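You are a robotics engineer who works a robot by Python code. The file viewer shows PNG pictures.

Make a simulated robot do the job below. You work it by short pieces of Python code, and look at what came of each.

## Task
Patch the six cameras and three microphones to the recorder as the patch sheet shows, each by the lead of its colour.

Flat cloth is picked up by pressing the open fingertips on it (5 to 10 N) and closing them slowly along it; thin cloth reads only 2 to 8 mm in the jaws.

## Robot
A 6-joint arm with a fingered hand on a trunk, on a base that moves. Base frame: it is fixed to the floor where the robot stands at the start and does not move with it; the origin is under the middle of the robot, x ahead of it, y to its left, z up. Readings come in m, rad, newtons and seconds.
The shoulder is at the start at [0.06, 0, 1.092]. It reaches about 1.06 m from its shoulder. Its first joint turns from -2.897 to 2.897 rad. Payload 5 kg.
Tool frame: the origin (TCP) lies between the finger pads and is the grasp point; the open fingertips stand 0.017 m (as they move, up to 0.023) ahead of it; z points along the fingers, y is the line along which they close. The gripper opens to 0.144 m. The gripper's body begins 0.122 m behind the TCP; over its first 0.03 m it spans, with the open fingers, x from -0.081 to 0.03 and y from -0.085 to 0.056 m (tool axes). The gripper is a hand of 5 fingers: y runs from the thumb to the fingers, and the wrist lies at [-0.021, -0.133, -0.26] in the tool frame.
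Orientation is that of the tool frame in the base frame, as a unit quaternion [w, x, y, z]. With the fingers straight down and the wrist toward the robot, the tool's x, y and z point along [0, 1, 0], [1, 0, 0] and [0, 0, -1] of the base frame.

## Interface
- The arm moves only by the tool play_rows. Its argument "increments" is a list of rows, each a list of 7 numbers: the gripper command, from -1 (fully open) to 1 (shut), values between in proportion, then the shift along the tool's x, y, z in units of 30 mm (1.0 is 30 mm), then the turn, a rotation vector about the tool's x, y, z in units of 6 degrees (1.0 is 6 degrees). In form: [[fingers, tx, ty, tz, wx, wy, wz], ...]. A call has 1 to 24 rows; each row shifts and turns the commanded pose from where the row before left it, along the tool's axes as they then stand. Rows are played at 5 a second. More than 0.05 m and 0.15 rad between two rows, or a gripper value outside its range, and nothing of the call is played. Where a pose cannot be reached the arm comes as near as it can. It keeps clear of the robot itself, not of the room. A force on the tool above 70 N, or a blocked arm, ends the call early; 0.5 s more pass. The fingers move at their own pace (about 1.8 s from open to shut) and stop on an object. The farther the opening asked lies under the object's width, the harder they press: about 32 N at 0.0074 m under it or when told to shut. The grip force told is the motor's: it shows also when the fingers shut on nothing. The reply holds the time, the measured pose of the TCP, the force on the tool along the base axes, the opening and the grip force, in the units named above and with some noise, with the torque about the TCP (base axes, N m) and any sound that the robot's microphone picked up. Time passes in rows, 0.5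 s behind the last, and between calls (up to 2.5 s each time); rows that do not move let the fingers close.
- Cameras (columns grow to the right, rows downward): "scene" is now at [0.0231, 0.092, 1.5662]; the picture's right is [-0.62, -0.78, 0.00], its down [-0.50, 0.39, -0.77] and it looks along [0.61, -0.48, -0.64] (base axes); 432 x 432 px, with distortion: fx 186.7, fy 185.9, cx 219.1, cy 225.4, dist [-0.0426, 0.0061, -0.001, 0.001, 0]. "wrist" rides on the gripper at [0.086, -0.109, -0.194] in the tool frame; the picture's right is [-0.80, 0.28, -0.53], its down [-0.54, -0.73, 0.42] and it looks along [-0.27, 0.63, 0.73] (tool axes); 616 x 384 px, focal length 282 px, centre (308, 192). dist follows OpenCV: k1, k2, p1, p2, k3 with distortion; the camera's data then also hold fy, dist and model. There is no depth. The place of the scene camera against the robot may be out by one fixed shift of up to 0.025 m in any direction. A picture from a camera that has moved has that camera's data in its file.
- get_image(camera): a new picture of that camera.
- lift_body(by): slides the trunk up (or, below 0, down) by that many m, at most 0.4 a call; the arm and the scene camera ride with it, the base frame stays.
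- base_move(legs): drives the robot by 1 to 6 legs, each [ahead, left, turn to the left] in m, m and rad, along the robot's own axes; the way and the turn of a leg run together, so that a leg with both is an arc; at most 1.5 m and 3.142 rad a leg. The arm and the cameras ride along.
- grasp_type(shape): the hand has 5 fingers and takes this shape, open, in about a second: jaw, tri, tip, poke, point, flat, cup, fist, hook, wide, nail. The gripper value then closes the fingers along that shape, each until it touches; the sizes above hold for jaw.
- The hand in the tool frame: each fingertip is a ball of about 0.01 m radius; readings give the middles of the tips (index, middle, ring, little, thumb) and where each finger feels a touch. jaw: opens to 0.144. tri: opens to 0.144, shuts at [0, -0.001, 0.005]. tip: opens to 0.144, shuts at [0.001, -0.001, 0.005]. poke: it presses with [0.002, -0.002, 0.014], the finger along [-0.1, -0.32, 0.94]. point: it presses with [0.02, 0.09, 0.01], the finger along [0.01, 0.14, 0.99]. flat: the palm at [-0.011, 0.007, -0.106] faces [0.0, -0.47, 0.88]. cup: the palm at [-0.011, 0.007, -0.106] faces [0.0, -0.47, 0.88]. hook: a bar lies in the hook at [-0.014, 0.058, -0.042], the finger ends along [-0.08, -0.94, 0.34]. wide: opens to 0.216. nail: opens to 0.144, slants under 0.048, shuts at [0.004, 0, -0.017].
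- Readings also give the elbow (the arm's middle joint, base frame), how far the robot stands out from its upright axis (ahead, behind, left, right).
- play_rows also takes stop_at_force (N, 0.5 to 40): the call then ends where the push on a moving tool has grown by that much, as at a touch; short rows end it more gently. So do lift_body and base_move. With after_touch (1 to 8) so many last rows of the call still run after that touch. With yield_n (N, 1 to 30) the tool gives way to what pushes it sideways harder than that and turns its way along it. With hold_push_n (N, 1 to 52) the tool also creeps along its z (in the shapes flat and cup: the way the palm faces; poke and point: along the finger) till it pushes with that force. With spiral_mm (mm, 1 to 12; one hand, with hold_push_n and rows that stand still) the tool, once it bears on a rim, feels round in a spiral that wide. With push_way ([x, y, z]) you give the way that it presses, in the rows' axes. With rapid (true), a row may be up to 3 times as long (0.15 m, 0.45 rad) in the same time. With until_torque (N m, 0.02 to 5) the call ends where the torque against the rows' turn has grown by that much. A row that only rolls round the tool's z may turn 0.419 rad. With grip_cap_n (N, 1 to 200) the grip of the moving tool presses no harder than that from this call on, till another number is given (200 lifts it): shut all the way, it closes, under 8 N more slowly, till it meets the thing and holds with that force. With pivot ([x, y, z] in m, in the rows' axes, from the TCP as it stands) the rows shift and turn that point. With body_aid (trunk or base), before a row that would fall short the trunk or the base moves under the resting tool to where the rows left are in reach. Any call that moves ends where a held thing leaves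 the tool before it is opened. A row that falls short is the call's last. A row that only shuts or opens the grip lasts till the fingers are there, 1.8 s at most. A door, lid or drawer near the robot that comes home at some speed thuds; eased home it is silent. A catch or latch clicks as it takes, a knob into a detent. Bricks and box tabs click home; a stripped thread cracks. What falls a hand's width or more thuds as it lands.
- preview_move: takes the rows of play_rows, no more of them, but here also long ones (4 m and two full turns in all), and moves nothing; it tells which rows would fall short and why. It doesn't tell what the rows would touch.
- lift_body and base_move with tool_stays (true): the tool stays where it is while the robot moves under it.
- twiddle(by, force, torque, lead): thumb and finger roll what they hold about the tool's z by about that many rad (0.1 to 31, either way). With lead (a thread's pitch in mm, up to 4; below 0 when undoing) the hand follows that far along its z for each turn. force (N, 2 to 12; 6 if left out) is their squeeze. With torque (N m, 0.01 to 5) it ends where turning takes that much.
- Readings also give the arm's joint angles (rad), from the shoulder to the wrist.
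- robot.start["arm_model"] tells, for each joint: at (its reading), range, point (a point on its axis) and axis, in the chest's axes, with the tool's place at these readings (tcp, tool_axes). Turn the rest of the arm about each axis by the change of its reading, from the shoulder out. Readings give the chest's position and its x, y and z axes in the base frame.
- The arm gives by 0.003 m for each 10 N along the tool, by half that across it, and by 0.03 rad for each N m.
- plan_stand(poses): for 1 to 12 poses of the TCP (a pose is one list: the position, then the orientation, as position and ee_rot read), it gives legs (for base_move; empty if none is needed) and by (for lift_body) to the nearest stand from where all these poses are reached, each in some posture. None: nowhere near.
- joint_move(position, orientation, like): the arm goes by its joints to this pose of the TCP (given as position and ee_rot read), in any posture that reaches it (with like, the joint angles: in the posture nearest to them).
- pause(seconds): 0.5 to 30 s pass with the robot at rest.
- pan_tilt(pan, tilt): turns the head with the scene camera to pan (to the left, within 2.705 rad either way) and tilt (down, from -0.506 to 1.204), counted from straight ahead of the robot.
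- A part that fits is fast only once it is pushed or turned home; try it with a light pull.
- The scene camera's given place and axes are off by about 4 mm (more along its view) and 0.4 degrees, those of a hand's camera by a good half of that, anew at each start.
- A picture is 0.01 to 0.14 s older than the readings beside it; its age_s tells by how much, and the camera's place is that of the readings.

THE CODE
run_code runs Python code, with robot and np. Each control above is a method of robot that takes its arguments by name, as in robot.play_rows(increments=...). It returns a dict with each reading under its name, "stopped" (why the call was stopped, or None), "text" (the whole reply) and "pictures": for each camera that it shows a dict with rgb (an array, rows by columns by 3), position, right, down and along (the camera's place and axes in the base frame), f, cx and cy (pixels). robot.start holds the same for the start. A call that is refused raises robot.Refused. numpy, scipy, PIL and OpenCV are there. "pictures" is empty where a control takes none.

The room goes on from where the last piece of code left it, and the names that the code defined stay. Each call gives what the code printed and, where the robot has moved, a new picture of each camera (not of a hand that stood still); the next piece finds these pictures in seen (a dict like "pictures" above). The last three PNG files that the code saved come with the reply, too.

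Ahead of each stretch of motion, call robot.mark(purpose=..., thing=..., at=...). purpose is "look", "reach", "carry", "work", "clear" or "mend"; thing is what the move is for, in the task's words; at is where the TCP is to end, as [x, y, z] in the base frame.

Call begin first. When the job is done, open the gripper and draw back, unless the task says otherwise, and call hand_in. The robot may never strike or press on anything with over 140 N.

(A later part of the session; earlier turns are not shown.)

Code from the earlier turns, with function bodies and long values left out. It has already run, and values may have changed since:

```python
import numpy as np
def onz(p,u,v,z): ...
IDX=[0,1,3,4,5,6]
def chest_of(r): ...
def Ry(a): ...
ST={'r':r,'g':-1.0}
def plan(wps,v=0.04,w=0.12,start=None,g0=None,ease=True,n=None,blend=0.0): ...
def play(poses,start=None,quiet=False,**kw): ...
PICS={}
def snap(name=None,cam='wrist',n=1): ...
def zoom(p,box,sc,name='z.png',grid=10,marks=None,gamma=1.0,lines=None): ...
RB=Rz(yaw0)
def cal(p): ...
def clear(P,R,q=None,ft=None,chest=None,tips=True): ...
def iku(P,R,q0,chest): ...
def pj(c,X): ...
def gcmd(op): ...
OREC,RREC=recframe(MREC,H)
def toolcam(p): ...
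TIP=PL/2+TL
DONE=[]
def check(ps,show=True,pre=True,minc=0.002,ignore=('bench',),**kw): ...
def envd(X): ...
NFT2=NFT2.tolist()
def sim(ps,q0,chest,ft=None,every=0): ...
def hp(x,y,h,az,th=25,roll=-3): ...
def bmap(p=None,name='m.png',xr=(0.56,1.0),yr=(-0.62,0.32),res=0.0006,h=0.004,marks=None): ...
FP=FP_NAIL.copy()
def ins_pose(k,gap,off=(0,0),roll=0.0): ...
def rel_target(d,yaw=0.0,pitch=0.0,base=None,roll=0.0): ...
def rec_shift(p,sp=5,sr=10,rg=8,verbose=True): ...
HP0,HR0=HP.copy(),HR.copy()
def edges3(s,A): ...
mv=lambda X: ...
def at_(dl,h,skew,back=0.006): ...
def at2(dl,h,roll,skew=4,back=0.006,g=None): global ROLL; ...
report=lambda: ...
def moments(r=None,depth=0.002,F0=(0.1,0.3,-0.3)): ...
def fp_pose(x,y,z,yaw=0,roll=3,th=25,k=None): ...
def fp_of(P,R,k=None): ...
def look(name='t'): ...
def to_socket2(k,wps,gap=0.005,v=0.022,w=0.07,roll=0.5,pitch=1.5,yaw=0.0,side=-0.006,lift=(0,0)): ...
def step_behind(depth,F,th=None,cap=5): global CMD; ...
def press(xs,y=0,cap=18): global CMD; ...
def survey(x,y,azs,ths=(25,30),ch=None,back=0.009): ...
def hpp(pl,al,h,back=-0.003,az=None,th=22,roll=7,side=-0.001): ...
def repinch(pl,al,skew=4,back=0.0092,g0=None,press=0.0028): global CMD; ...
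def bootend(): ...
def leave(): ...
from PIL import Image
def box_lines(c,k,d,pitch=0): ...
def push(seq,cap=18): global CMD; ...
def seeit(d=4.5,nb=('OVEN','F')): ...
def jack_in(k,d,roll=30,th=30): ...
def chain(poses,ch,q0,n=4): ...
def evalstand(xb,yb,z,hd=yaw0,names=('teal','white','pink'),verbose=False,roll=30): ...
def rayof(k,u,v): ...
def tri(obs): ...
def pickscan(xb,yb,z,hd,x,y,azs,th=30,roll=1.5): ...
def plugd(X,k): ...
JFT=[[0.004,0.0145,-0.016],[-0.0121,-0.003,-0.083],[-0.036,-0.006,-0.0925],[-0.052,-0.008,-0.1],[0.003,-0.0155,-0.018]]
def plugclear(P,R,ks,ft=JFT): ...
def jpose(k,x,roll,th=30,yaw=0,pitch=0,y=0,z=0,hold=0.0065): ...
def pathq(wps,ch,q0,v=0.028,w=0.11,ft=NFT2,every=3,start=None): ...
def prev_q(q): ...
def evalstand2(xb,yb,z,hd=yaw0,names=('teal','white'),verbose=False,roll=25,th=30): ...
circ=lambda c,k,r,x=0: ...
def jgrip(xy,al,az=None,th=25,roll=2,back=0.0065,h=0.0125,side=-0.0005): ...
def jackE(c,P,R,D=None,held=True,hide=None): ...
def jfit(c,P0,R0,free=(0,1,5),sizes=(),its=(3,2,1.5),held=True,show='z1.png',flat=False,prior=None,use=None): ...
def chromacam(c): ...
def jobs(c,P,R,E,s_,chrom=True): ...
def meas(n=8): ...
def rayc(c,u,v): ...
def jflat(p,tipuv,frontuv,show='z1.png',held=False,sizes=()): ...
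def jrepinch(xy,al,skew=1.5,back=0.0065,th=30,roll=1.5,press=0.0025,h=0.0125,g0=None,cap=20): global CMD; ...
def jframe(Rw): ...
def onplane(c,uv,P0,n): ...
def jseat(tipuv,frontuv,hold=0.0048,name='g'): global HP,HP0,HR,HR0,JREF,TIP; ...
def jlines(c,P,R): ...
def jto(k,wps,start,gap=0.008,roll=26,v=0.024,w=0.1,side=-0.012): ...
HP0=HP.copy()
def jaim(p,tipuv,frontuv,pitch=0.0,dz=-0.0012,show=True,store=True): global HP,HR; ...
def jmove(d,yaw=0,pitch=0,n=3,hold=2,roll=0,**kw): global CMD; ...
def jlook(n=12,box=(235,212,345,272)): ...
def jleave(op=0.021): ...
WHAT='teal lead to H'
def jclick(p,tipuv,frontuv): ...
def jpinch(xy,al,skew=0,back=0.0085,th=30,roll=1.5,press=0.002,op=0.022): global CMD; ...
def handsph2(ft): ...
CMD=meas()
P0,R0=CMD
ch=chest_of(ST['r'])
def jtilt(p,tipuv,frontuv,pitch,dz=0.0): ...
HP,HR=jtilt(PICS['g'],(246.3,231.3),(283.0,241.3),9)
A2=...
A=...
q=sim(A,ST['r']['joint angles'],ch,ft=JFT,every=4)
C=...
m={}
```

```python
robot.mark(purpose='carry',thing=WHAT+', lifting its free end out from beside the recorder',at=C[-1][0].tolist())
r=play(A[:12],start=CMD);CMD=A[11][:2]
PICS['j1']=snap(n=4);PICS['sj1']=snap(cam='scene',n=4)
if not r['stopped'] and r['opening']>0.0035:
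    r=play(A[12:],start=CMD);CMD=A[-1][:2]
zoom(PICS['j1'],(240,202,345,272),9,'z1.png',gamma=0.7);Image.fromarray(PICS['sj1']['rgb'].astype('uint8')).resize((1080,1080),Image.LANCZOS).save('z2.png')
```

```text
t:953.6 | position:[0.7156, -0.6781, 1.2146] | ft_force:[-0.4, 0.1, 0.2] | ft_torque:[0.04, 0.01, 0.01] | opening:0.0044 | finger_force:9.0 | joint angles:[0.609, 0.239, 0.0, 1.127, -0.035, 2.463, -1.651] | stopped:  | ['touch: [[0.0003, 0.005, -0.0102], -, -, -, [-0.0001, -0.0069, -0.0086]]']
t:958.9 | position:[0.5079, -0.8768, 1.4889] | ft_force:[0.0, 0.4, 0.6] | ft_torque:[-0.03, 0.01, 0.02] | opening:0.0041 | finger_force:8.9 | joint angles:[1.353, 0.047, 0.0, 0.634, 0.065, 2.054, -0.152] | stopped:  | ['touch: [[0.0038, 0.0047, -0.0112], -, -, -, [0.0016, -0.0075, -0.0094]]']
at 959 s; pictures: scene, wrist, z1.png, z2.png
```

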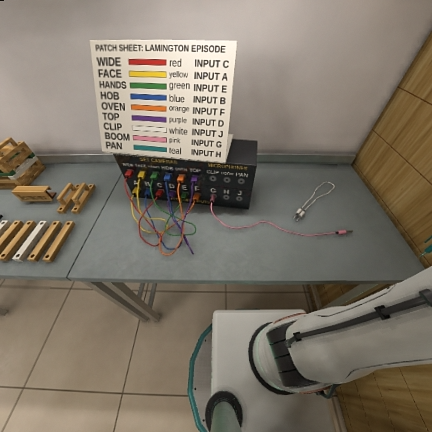

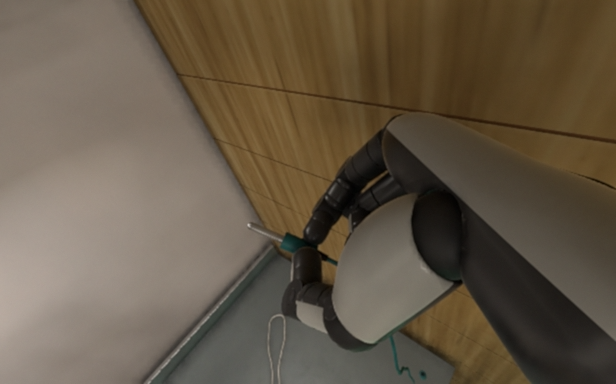

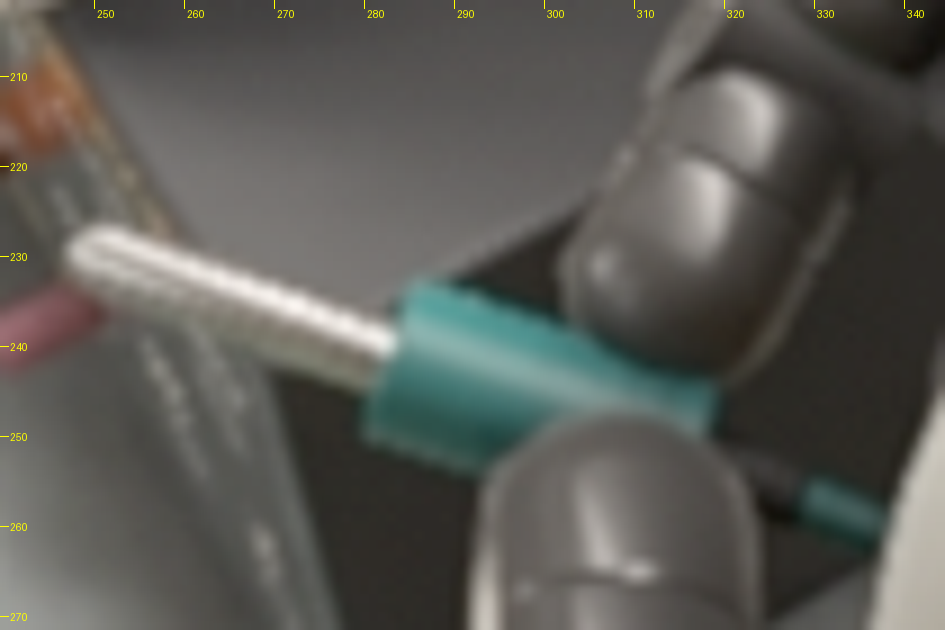

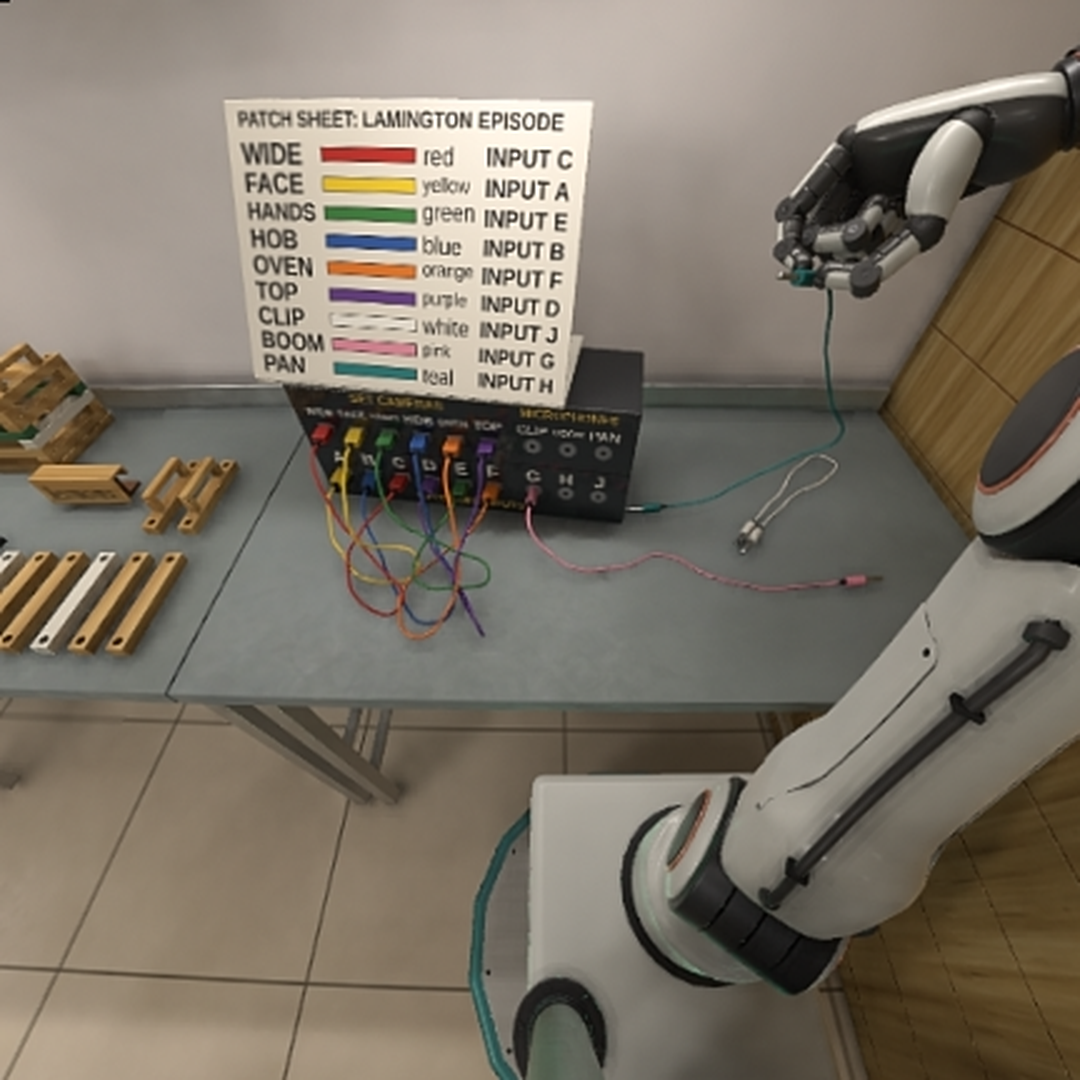

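```python
ims=[]
for i in range(3):
    g=robot.get_image(camera='wrist');ims.append(zoom(g['pictures']['wrist'],(340,300,480,384),4,None,gamma=0.6))
    g=robot.get_image(camera='scene');ims.append(zoom(g['pictures']['scene'],(330,200,432,290),4,None,gamma=0.6))
im=Image.new('RGB',(1000,1100))
for i,a in enumerate(ims): im.paste(a,((i%2)*570,(i//2)*365))
im.save('z1.png');p=snap('j2',n=4);zoom(p,(240,202,345,272),9,'z2.png',gamma=0.6)
```

```text
at 962 s; pictures: z1.png, z2.png
```

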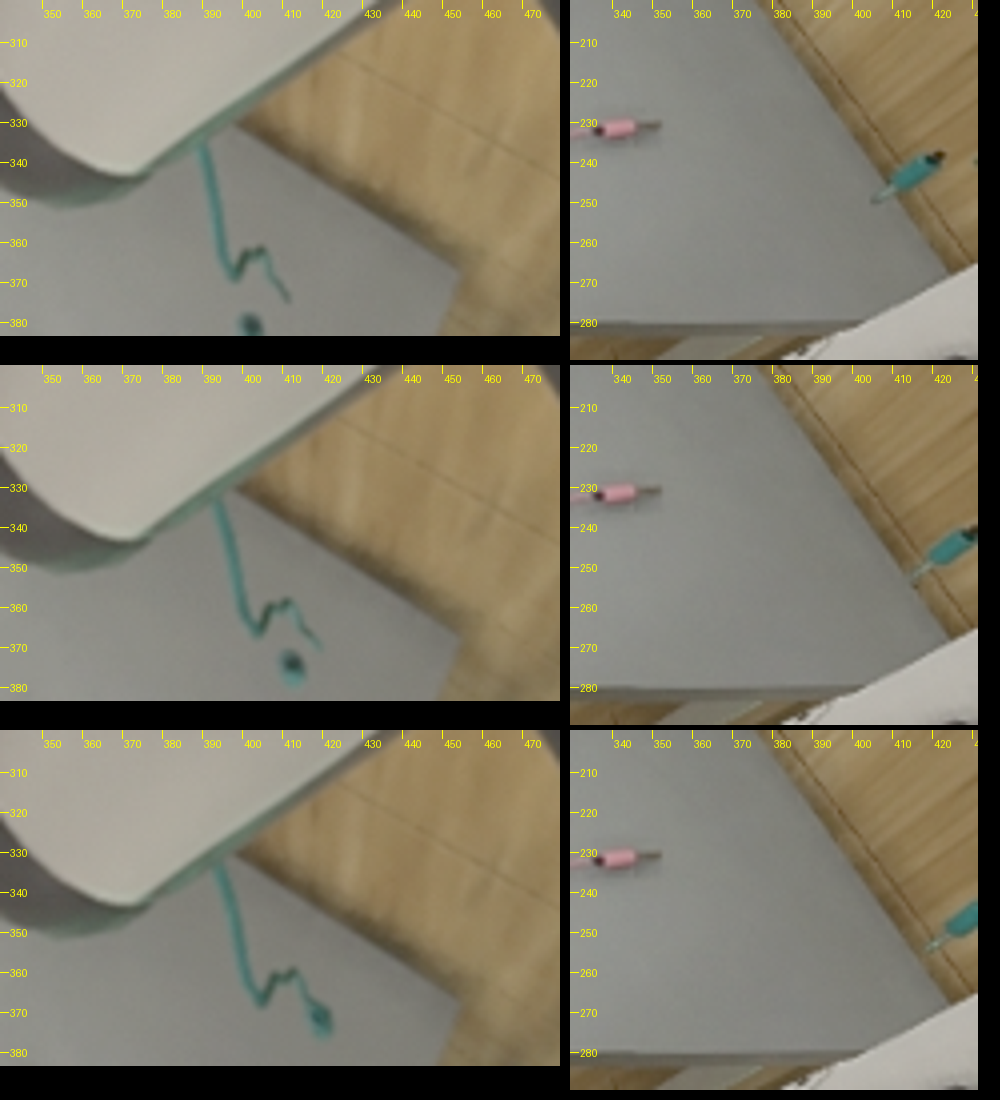

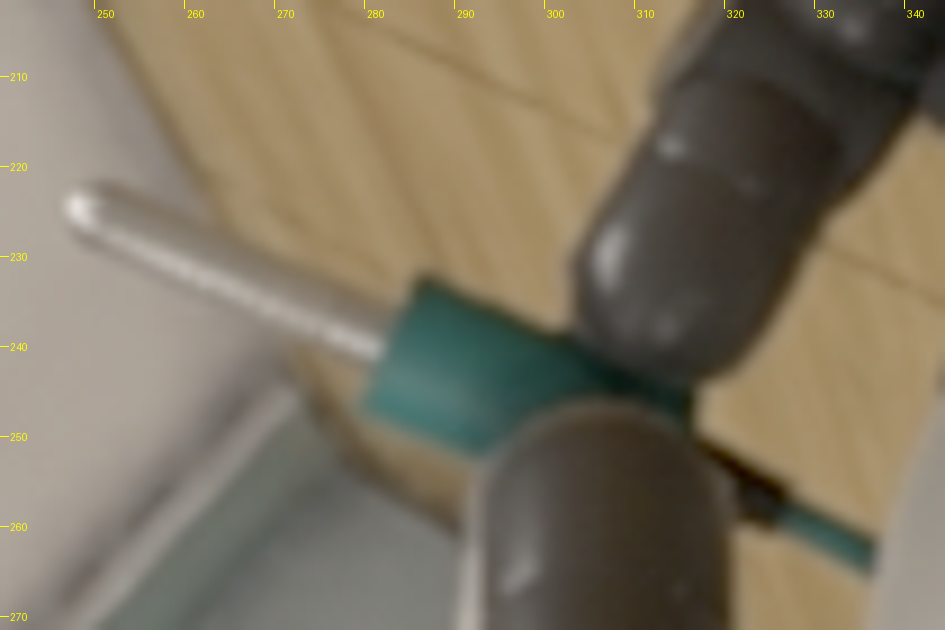

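```python
C1=plan([(*hp(0.74,-0.68,0.545,25,38,3),1),(*hp(0.772,-0.595,0.44,32,22,10),1),(*hp(0.80,-0.51,0.345,35,10,15),1)],v=0.036,w=0.11,start=CMD,g0=1,blend=1.0)
if check(C1,ft=JFT):
    r=play(C1,start=CMD);CMD=C1[-1][:2]
pw=snap('j3',n=6);psn=snap('sj3',cam='scene',n=8);zoom(pw,(240,202,345,272),9,'z1.png',gamma=0.6)
cs=cal(psn);uv=pj(cs,CMD[0]+CMD[1]@FP)[0].astype(int);zoom(psn,(uv[0]-45,uv[1]-35,uv[0]+25,uv[1]+35),13,'z2.png',gamma=0.7,marks=pj(cs,CMD[0]+CMD[1]@FP))
bmap(psn,'z3.png',xr=(0.6,1.15),yr=(-0.87,-0.1),res=0.0008)
```

```text
12 rows; ikerr 0.0 max dq 0.14 end q [ 0.44 -0.34  1.59 -0.63  1.79  0.03] {}
t:967.6 | position:[0.6114, -0.7212, 1.1857] | ft_force:[0.0, 0.4, -0.4] | ft_torque:[-0.01, 0.0, -0.01] | opening:0.0029 | finger_force:8.9 | joint angles:[0.454, -0.337, 0.0, 1.59, -0.621, 1.784, 0.026] | stopped:  | ['touch: [[0.0018, 0.0054, -0.0098], -, -, -, [-0.0003, -0.0075, -0.0082]]']
at 968 s; pictures: scene, wrist, z1.png, z2.png, z3.png
```

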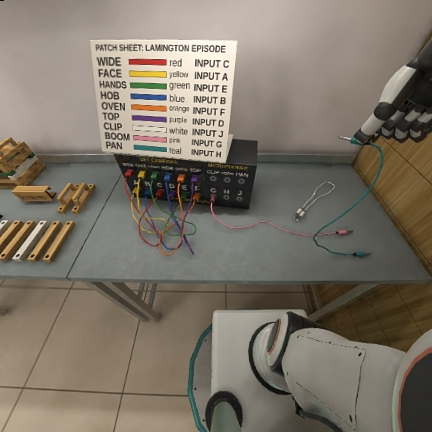

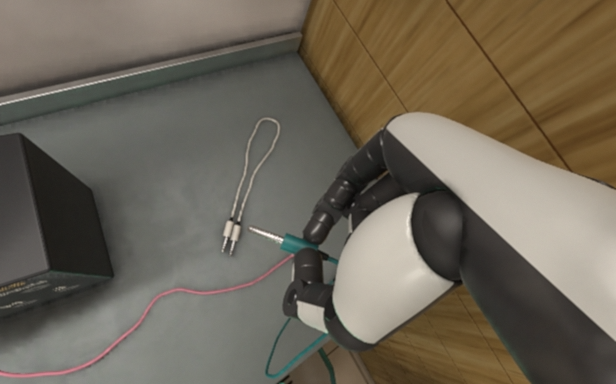

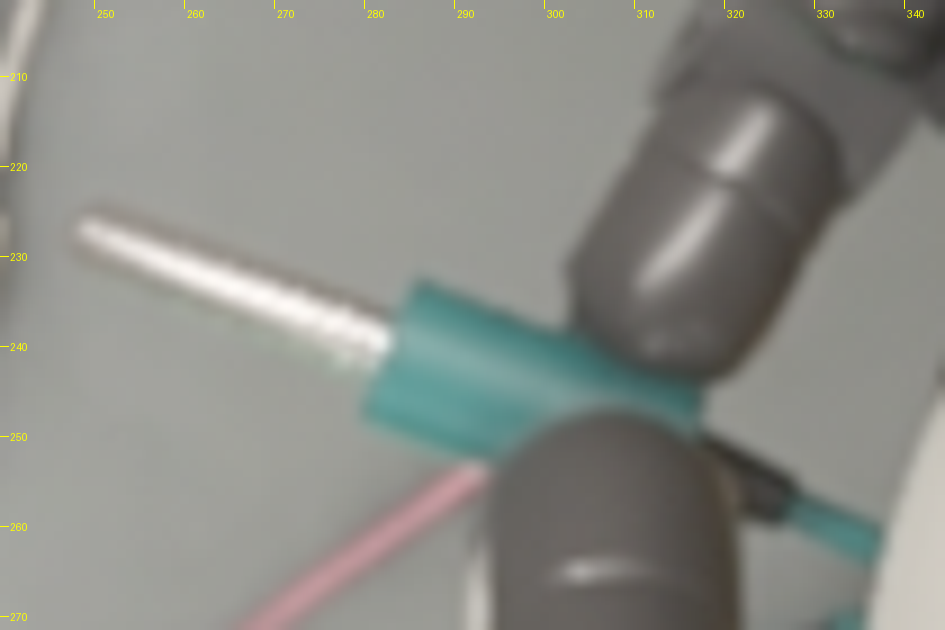

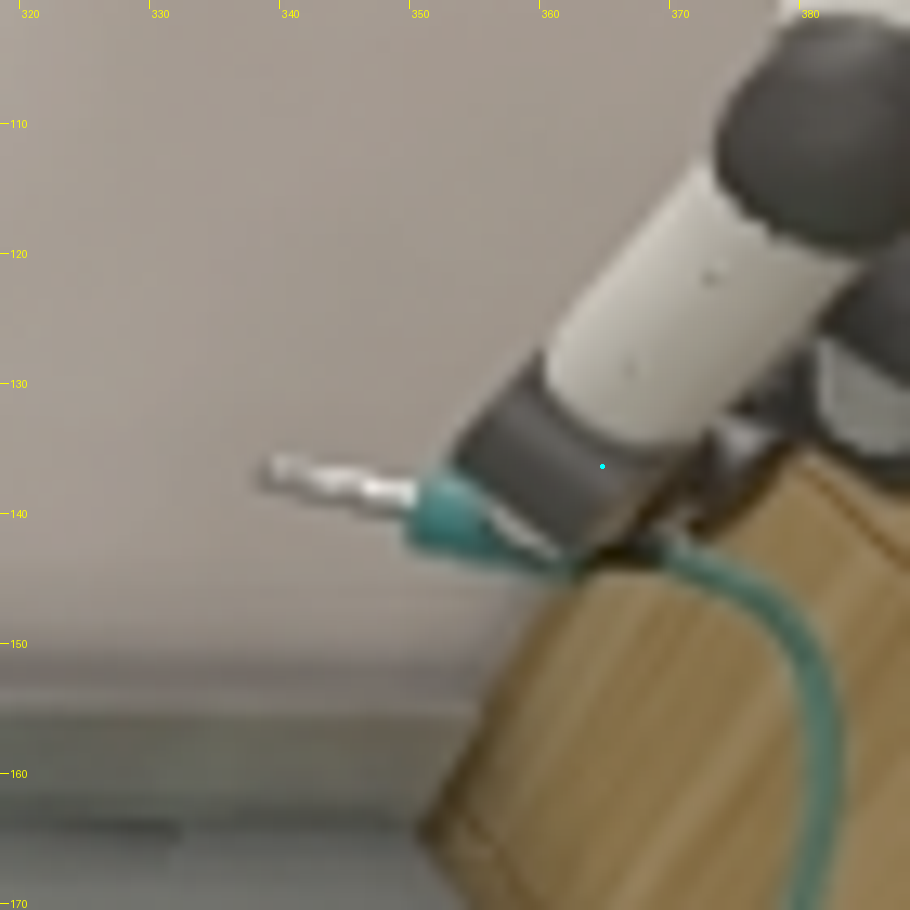

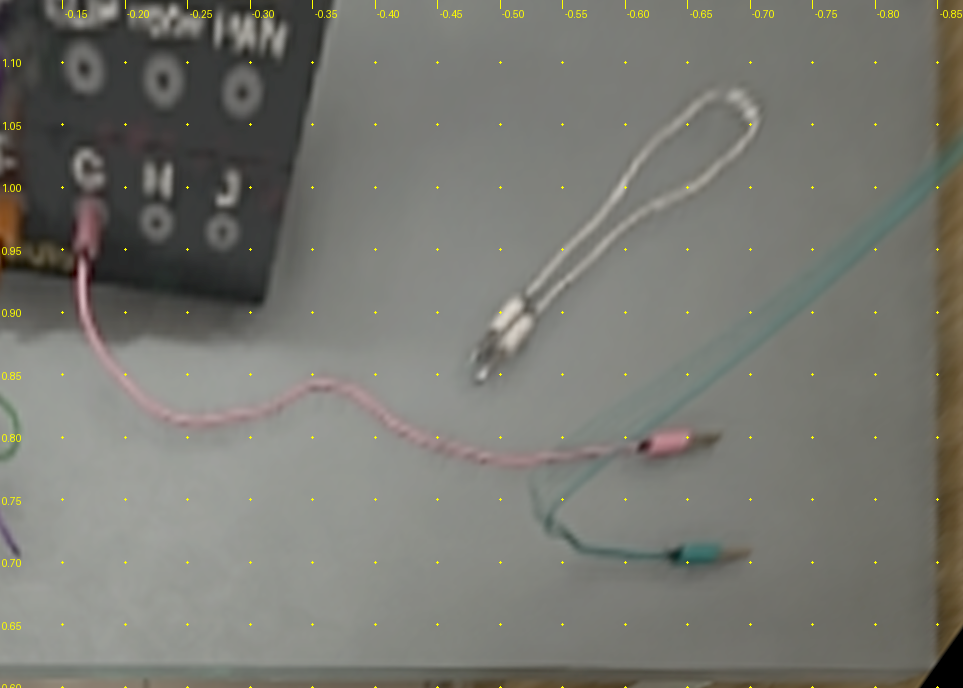

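```python
def sray(c,u,v):
    a=onz(c,u,v,c['position'][2]-1.0);d=a-c['position'];return d/np.linalg.norm(d)
Pm,Rm=meas();c0=toolcam(pw)
n1=np.cross(rayc(c0,247.3,226.6),rayc(c0,327,257.3));n2=Rm.T@np.cross(sray(cs,338,136.7),sray(cs,369.5,143.3))
x=np.cross(n1,n2);x/=np.linalg.norm(x);x*=np.sign(x[0]);print('axis in tool',np.round(x,3),'TH_eff',np.degrees(np.arcsin(x[2])),'yaw',np.degrees(np.arctan2(-x[1],x[0])),'plane angle',np.degrees(np.arccos(abs(n1@n2)/np.linalg.norm(n1)/np.linalg.norm(n2))))
# position: the axis passes between the fingers' contacts
T=ST['r']['touch'];m=(np.array(T[0])+np.array(T[4]))/2;print('contact mid',m)
def on_axis(c,uv,A_,x):
    d=rayc(c,*uv);M=np.stack([d,-x],1);s=np.linalg.lstsq(M,A_-c['position'],rcond=None)[0];return c['position']+d*s[0]
for zz in (-0.009,-0.007,-0.005):
    A_=onplane(c0,(312,251.5),np.array([0,0,zz]),np.array([0,0,1.]));a=on_axis(c0,(247.3,226.6),A_,x);b=on_axis(c0,(283,240.5),A_,x);e_=on_axis(c0,(327,257.3),A_,x)
    print(zz,np.round(A_*1000,1),'pin',round(np.linalg.norm(a-b)*1000,1),'all',round(np.linalg.norm(a-e_)*1000,1),'scene tip px',np.round(pj(cs,Pm+Rm@a),1),np.round(pj(cs,Pm+Rm@e_),1))
```

```text
axis in tool [0.931 0.007 0.364] TH_eff 21.350615367567407 yaw -0.4592990848542264 plane angle 57.66578584879754
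contact mid [ 0.00075 -0.00105 -0.009  ]
-0.009 [-1.7 -1.9 -9. ] pin 30.5 all 67.8 scene tip px [[338.4 136.1]] [[369.8 142.6]]
-0.007 [-2.6 -0.7 -7. ] pin 30.9 all 68.6 scene tip px [[338.1 137.1]] [[369.6 143.8]]
-0.005 [-3.6  0.4 -5. ] pin 31.2 all 69.3 scene tip px [[337.7 138.1]] [[369.4 144.9]]
at 969 s; pictures: none, as the robot has not moved
```

```python
A_=onplane(c0,(312,251.5),np.array([0,0,-0.0079]),np.array([0,0,1.]));a=on_axis(c0,(247.5,226.6),A_,x)
n=np.array([0,0,-1.]);n-=x*(n@x);n/=np.linalg.norm(n);HR=np.stack([x,np.cross(n,x),n],1);HP=a-x*TIP;HP0,HR0=HP.copy(),HR.copy()
print(np.round(HR.T@(HP-FP)*1000,1))
CMD=(Pm,Rm)
C=jto('H',[hp(0.822,-0.41,0.23,22,4,20),hp(0.832,-0.315,0.125,8,6,22)],CMD,roll=24,v=0.034,gap=0.006)
C=[(P+RREC[:,1]*0.0025*min(1,(i+1)/8),R,g) for i,(P,R,g) in enumerate(C)]
for d_ in (0.013,0.029):
    Pi,Ri=ins_pose('H',-d_,roll=24);print(d_,plugclear(Pi,Ri,['TOP','G']),{k:round(v,3) for k,v in clear(Pi,Ri,ft=JFT).items() if v<0.05})
if check(C,ft=JFT):
    r=play(C,start=CMD);CMD=C[-1][:2]
    p=jlook()
```

```text
[ 10.3   0.7 -10.4]
0.013 {'TOP': (62, 66), 'G': (23, 25)} {'bench': 0.047, 'rec': 0.029, 'sheet': 0.048}
0.029 {'TOP': (59, 66), 'G': (18, 25)} {'bench': 0.047, 'rec': 0.013, 'sheet': 0.034}
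18 rows; ikerr 0.0 max dq 0.23 end q [-0.55 -0.16  2.16 -0.81  1.32  2.28] {'bench': (0.047, 15), 'rec': (0.048, 16)}
t:973.0 | position:[0.7642, -0.4578, 0.9099] | ft_force:[-0.3, -0.3, -0.3] | ft_torque:[0.01, -0.05, 0.01] | opening:0.0035 | finger_force:9.0 | joint angles:[-0.546, -0.169, 0.0, 2.155, -0.801, 1.316, 2.267] | stopped:  | ['touch: [[0.0029, 0.005, -0.0108], -, -, -, [0.0027, -0.0071, -0.0104]]']
FP [-59.   -3.7  10.5] tip if no slip [-5.3  1.4  1.3]
at 973 s; pictures: scene, wrist, z1.png
```

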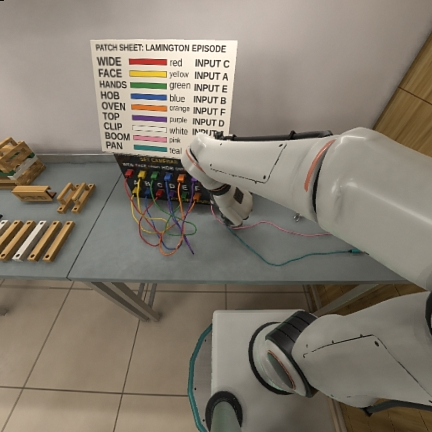

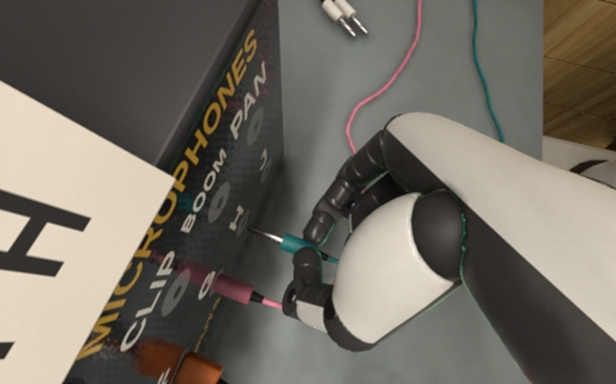

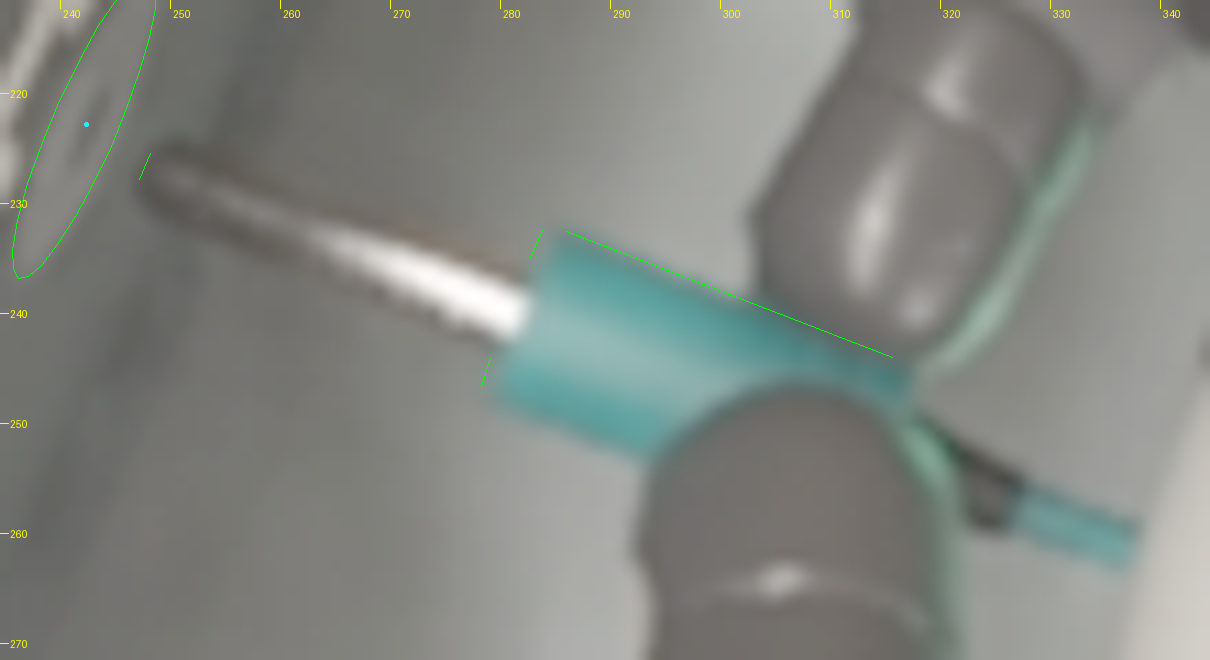

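```python
def jenter(e,yaw=0,pitch=0,depth=10.5,stop=2.5):
    global CMD
    D=-e[0];ps=[]
    for fx,fl in ((0.15,0.55),(0.5,1.0)): ps.append((*rel_target([D*fx*1e-3,-e[1]*fl*1e-3,-e[2]*fl*1e-3],np.radians(yaw)*fl,np.radians(pitch)*fl,CMD),1))
    C_=rel_target([D*1e-3,-e[1]*1e-3,-e[2]*1e-3],np.radians(yaw),np.radians(pitch),CMD)
    ps+=[(C_[0]+RREC[:,0]*d*1e-3,C_[1],1) for d in (-0.8,0.7,2.2,4,6.5,depth-1.5,depth,depth)]
    robot.mark(purpose='work',thing=WHAT,at=(C_[0]+RREC[:,0]*0.029).tolist())
    r=play(ps,start=CMD,quiet=True,stop_at_force=stop);CMD=ps[-1][:2] if not r['stopped'] else meas()
    print('F',np.round(RREC.T@np.array(r.get('mean force',r['ft_force'])),1),r['opening'],r['finger_force'],r['touch'],r['stopped'] or '');return jlook()
p=jenter((-4.8,1.9,0.7))
```

```text
F [-0.7  0.5  0. ] 0.0033 8.6 [[0.0018, 0.0047, -0.0095], None, None, None, [0.0054, -0.0067, -0.0099]] 
FP [-44.4  -5.6   9.2] tip if no slip [ 9.3 -0.9 -0.2]
at 975 s; pictures: scene, wrist, z1.png
```

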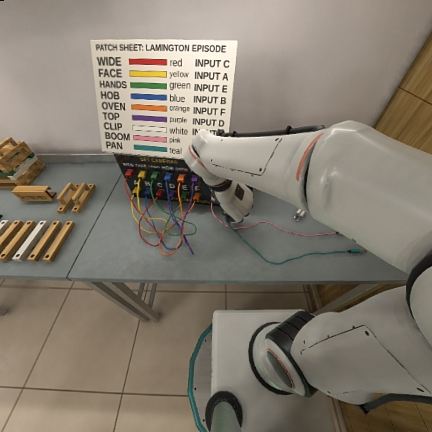

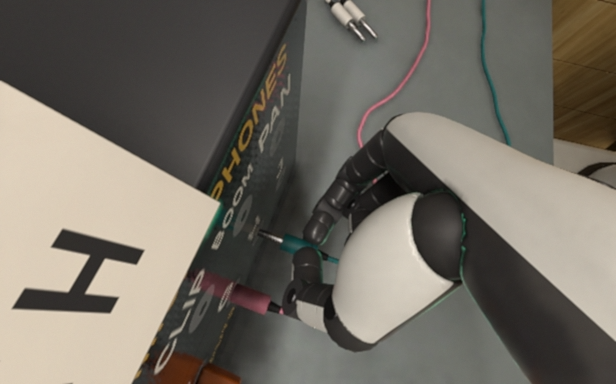

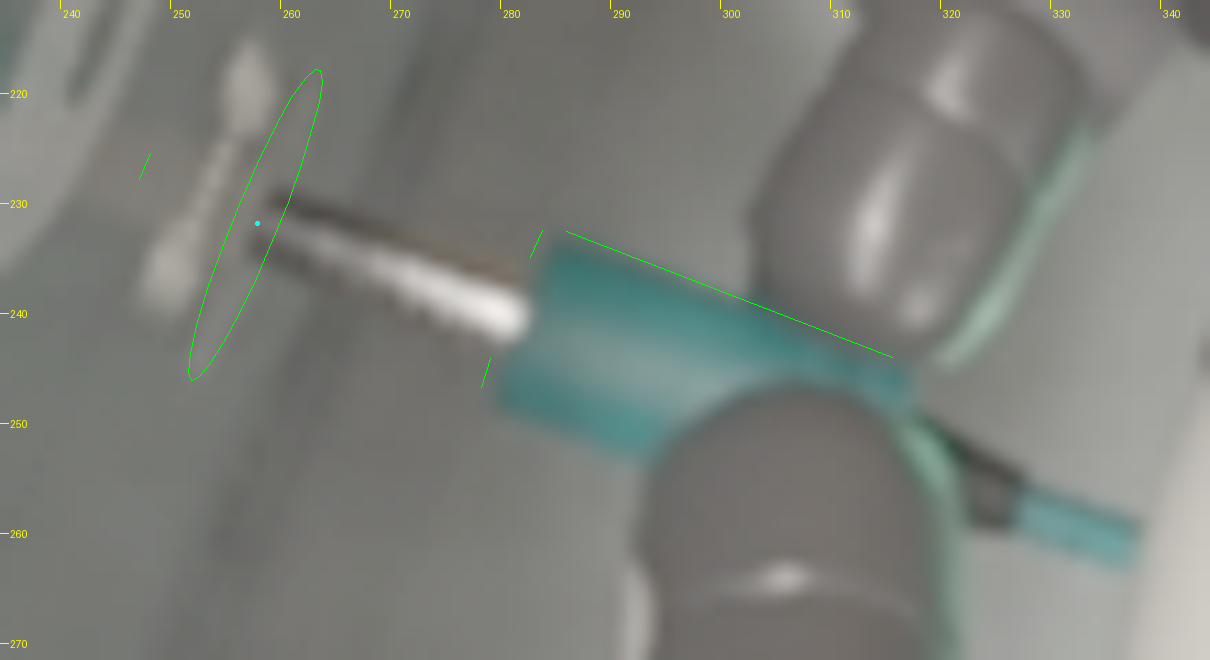

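```python
r=jmove((15,0.8,0.2),n=6,stop_at_force=16);p=jlook(box=(245,212,350,272));moments(depth=0.01);rec_shift(p)
```

```text
F [-11.    1.5  -1.6] 0.0035 19.9 [[0.0016, 0.0049, -0.0095], None, None, None, [0.0009, -0.0068, -0.0086]] [] 
FP [-32.5  -6.    9.4] tip if no slip [21.3 -1.5 -0. ]
   moments at the slot [ 0.002 -0.104 -0.065]
labels BOOM:0.73 PAN:0.94 G:0.94 J:0.89 REC:0.60 | shift [-1.3 -3.5  0.3] rot [-1.4 -1.  -2. ]
{'A': [2.0, 3.1, -0.8], 'WIDE': [2.0, 3.2, -0.8], 'E': [1.6, 3.1, -0.5], 'J': [1.2, 3.1, -0.1]}
at 977 s; pictures: scene, wrist, z1.png
```

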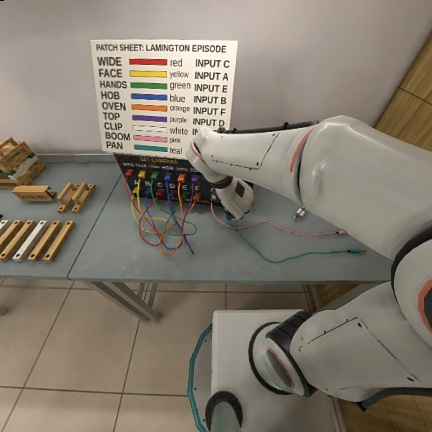

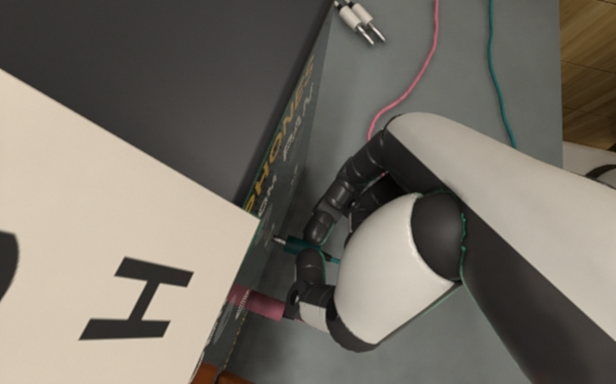

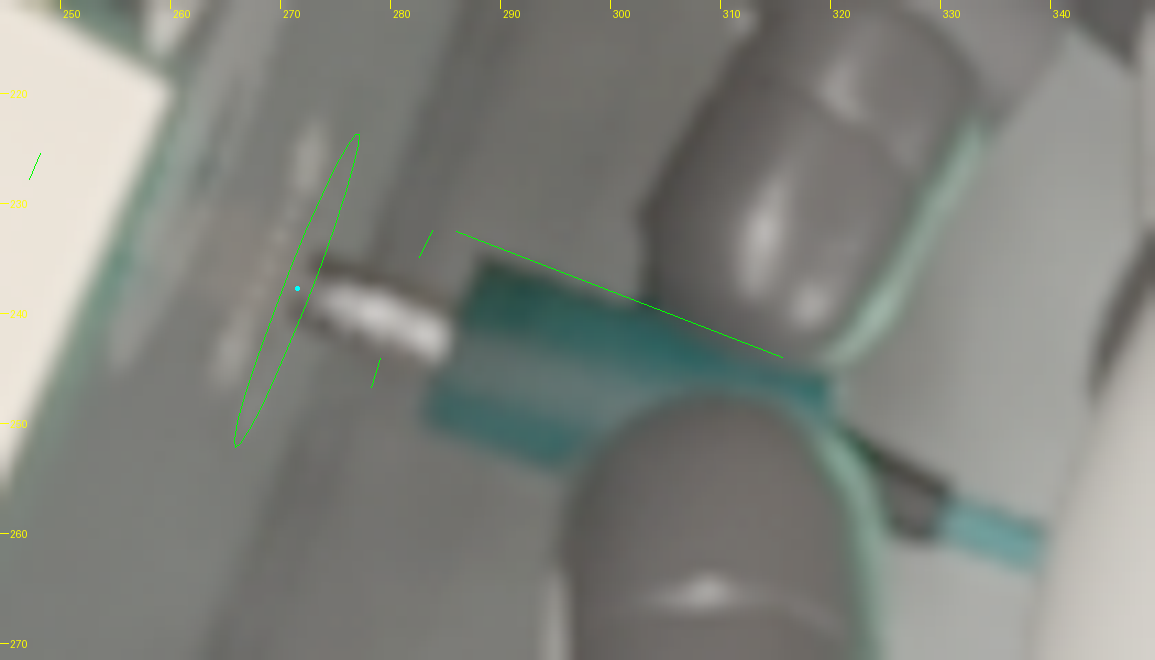

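```python
r=jmove((14.5,0.8,-1.2),n=6,stop_at_force=5);p=jlook(box=(245,212,350,272));moments(depth=0.01);rec_shift(p)
```

```text
F [-4.2  1.6  1. ] 0.003 20.2 [[0.002, 0.0041, -0.0091], None, None, None, [0.0007, -0.0068, -0.0086]] ['heard: snap'] stopped in row 7: the force on the tool changed by as much as was asked; the commanded pose now lies on the row's line, as far along as the tool got
FP [-20.1  -4.8   9.5] tip if no slip [33.7 -0.3  0.3]
   moments at the slot [ 0.018  0.039 -0.031]
labels PAN:0.85 | shift [-0.1 -2.4  1.3] rot [0.8 1.  0.2]
{'A': [0.1, 2.6, -1.0], 'WIDE': [0.1, 2.5, -1.0], 'E': [0.2, 2.6, -1.2], 'J': [0.2, 2.6, -1.4]}
at 979 s; pictures: scene, wrist, z1.png
```

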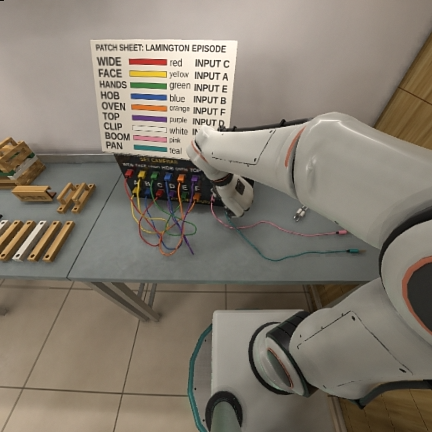

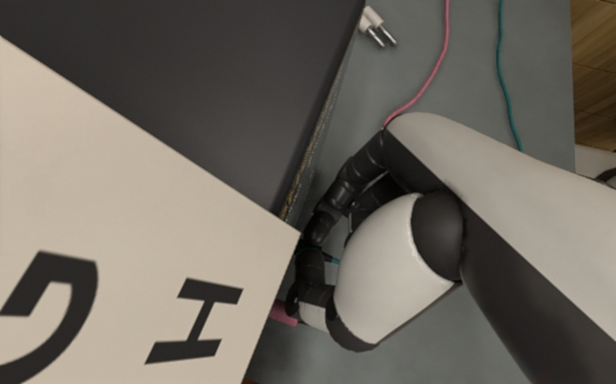

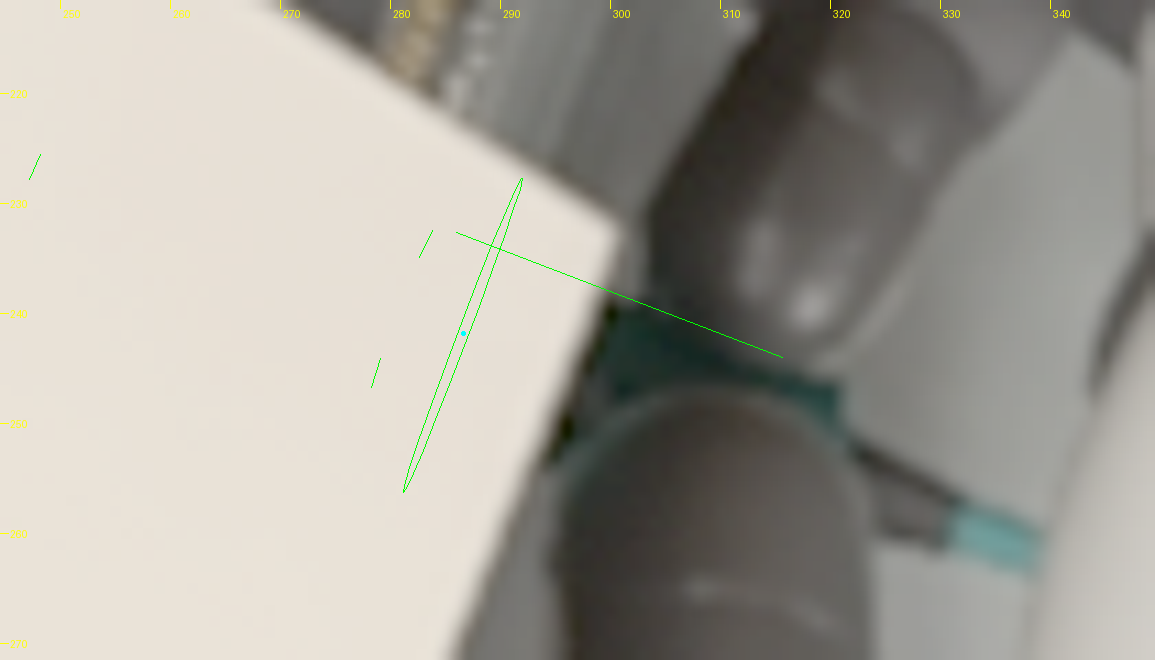

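```python
DONE.append('H')
for p_,q_ in ((PICS['j3'],(((222.3,252),(226,236.5)),((231,254.5),(234.3,239)))),):
    for a_,b_ in q_: jclick(p_,a_,b_)
pw=snap('t',n=6);zoom(pw,(335,0,415,60),10,'z1.png',gamma=0.8)
wA=np.array([0.8795,-0.5091]);aW=np.radians(140.3)
L=jleave();gj=gcmd(0.0195)
Ph,Rh=hpp(wA,aW,0.032,-0.053,140.3,30,1.5,0.0022)
W=[(*hp(0.835,-0.29,0.10,8,12,24),gj),(*hp(0.83,-0.39,0.11,55,8,18),gj),(*hp(0.835,-0.46,0.075,115,24,5),gj),(Ph,Rh,gj)]
ps=L+plan(W,v=0.03,w=0.125,start=L[-1][:2],g0=L[-1][2],blend=1.2)
q=sim(ps,ST['r']['joint angles'],chest_of(ST['r']),every=4);check(ps,ft=NFT2)
print(min(min(min(v) for v in plugclear(P,R,['TOP','G']).values()) for P,R,g in ps))
```

```text
jack [ 0.8927 -0.5016] 140.4 pin 28.8
jack [ 0.8814 -0.5124] 141.2 pin 28.8
28 rows err 0.0 dq 0.25 margin [2.22 1.09 0.36 2.06 1.05 0.76] end [ 0.62  0.33  1.79  0.09  1.82 -2.09] {'bench': (0.021, 27), 'rec': (0.011, 0), 'sheet': (0.031, 0)}
[[-0.48 -0.08  2.08 -0.79  1.28  2.23]
 [-0.5  -0.15  2.1  -0.8   1.34  2.21]
 [-0.27 -0.31  2.16 -0.67  1.37  1.5 ]
 [-0.03 -0.38  2.2  -0.53  1.22  0.8 ]
 [ 0.23 -0.36  2.2  -0.21  1.09 -0.  ]
 [ 0.51 -0.22  2.16  0.23  1.18 -0.97]
 [ 0.64  0.06  1.99  0.28  1.52 -1.7 ]
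 [ 0.62  0.33  1.79  0.09  1.82 -2.09]]
28 rows; ikerr 0.0 max dq 0.25 end q [ 0.62  0.33  1.79  0.09  1.82 -2.09] {'bench': (0.021, 27), 'rec': (0.011, 0), 'sheet': (0.031, 0)}
16
at 979 s; pictures: scene, wrist, z1.png
```

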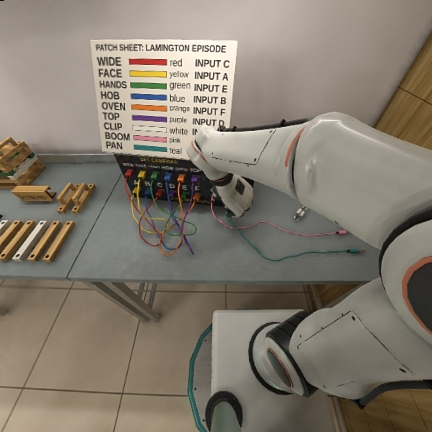

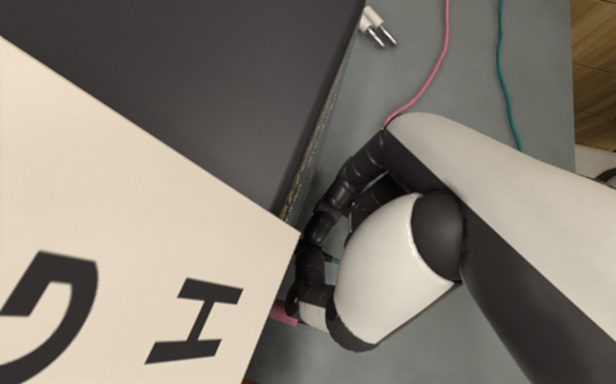

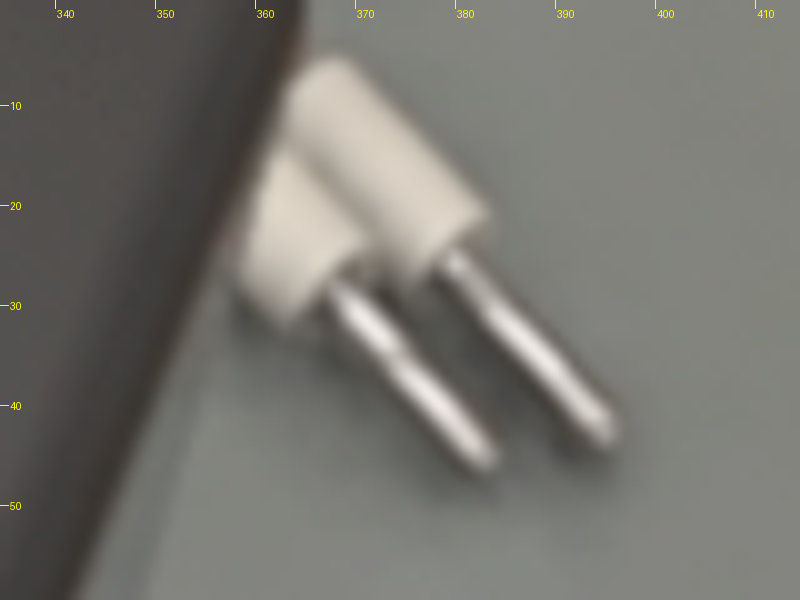

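```python
robot.mark(purpose='clear',thing='teal lead at H',at=L[-1][0].tolist())
r=play(ps[:4],start=CMD,quiet=True);PICS['Hdone']=snap(n=2)
KK='J';WHAT='white lead to J'
robot.mark(purpose='reach',thing='a jack of the white lead',at=ps[-1][0].tolist())
r=play(ps[4:],start=ps[3][:2]);CMD=ps[-1][:2]
p=snap('h',n=8);Image.fromarray(p['rgb'].astype('uint8')).resize((1232,768),Image.LANCZOS).save('w.png')
zoom(p,(280,215,370,295),10,'z1.png',gamma=0.6);zoom(PICS['Hdone'],(225,200,345,290),7,'z2.png',gamma=0.5)
print(np.round(RB.T@(meas()[0]-CMD[0])*1000,1))
```

```text
t:986.1 | position:[0.6571, -0.6993, 0.8742] | ft_force:[0.0, -1.2, -0.3] | ft_torque:[-0.02, -0.02, 0.0] | opening:0.0204 | finger_force:0.0 | joint angles:[0.621, 0.335, 0.0, 1.785, 0.089, 1.817, -2.091] | stopped:  | []
[ 0.3 -0.4 -0.9]
at 986 s; pictures: scene, wrist, w.png, z1.png, z2.png
```

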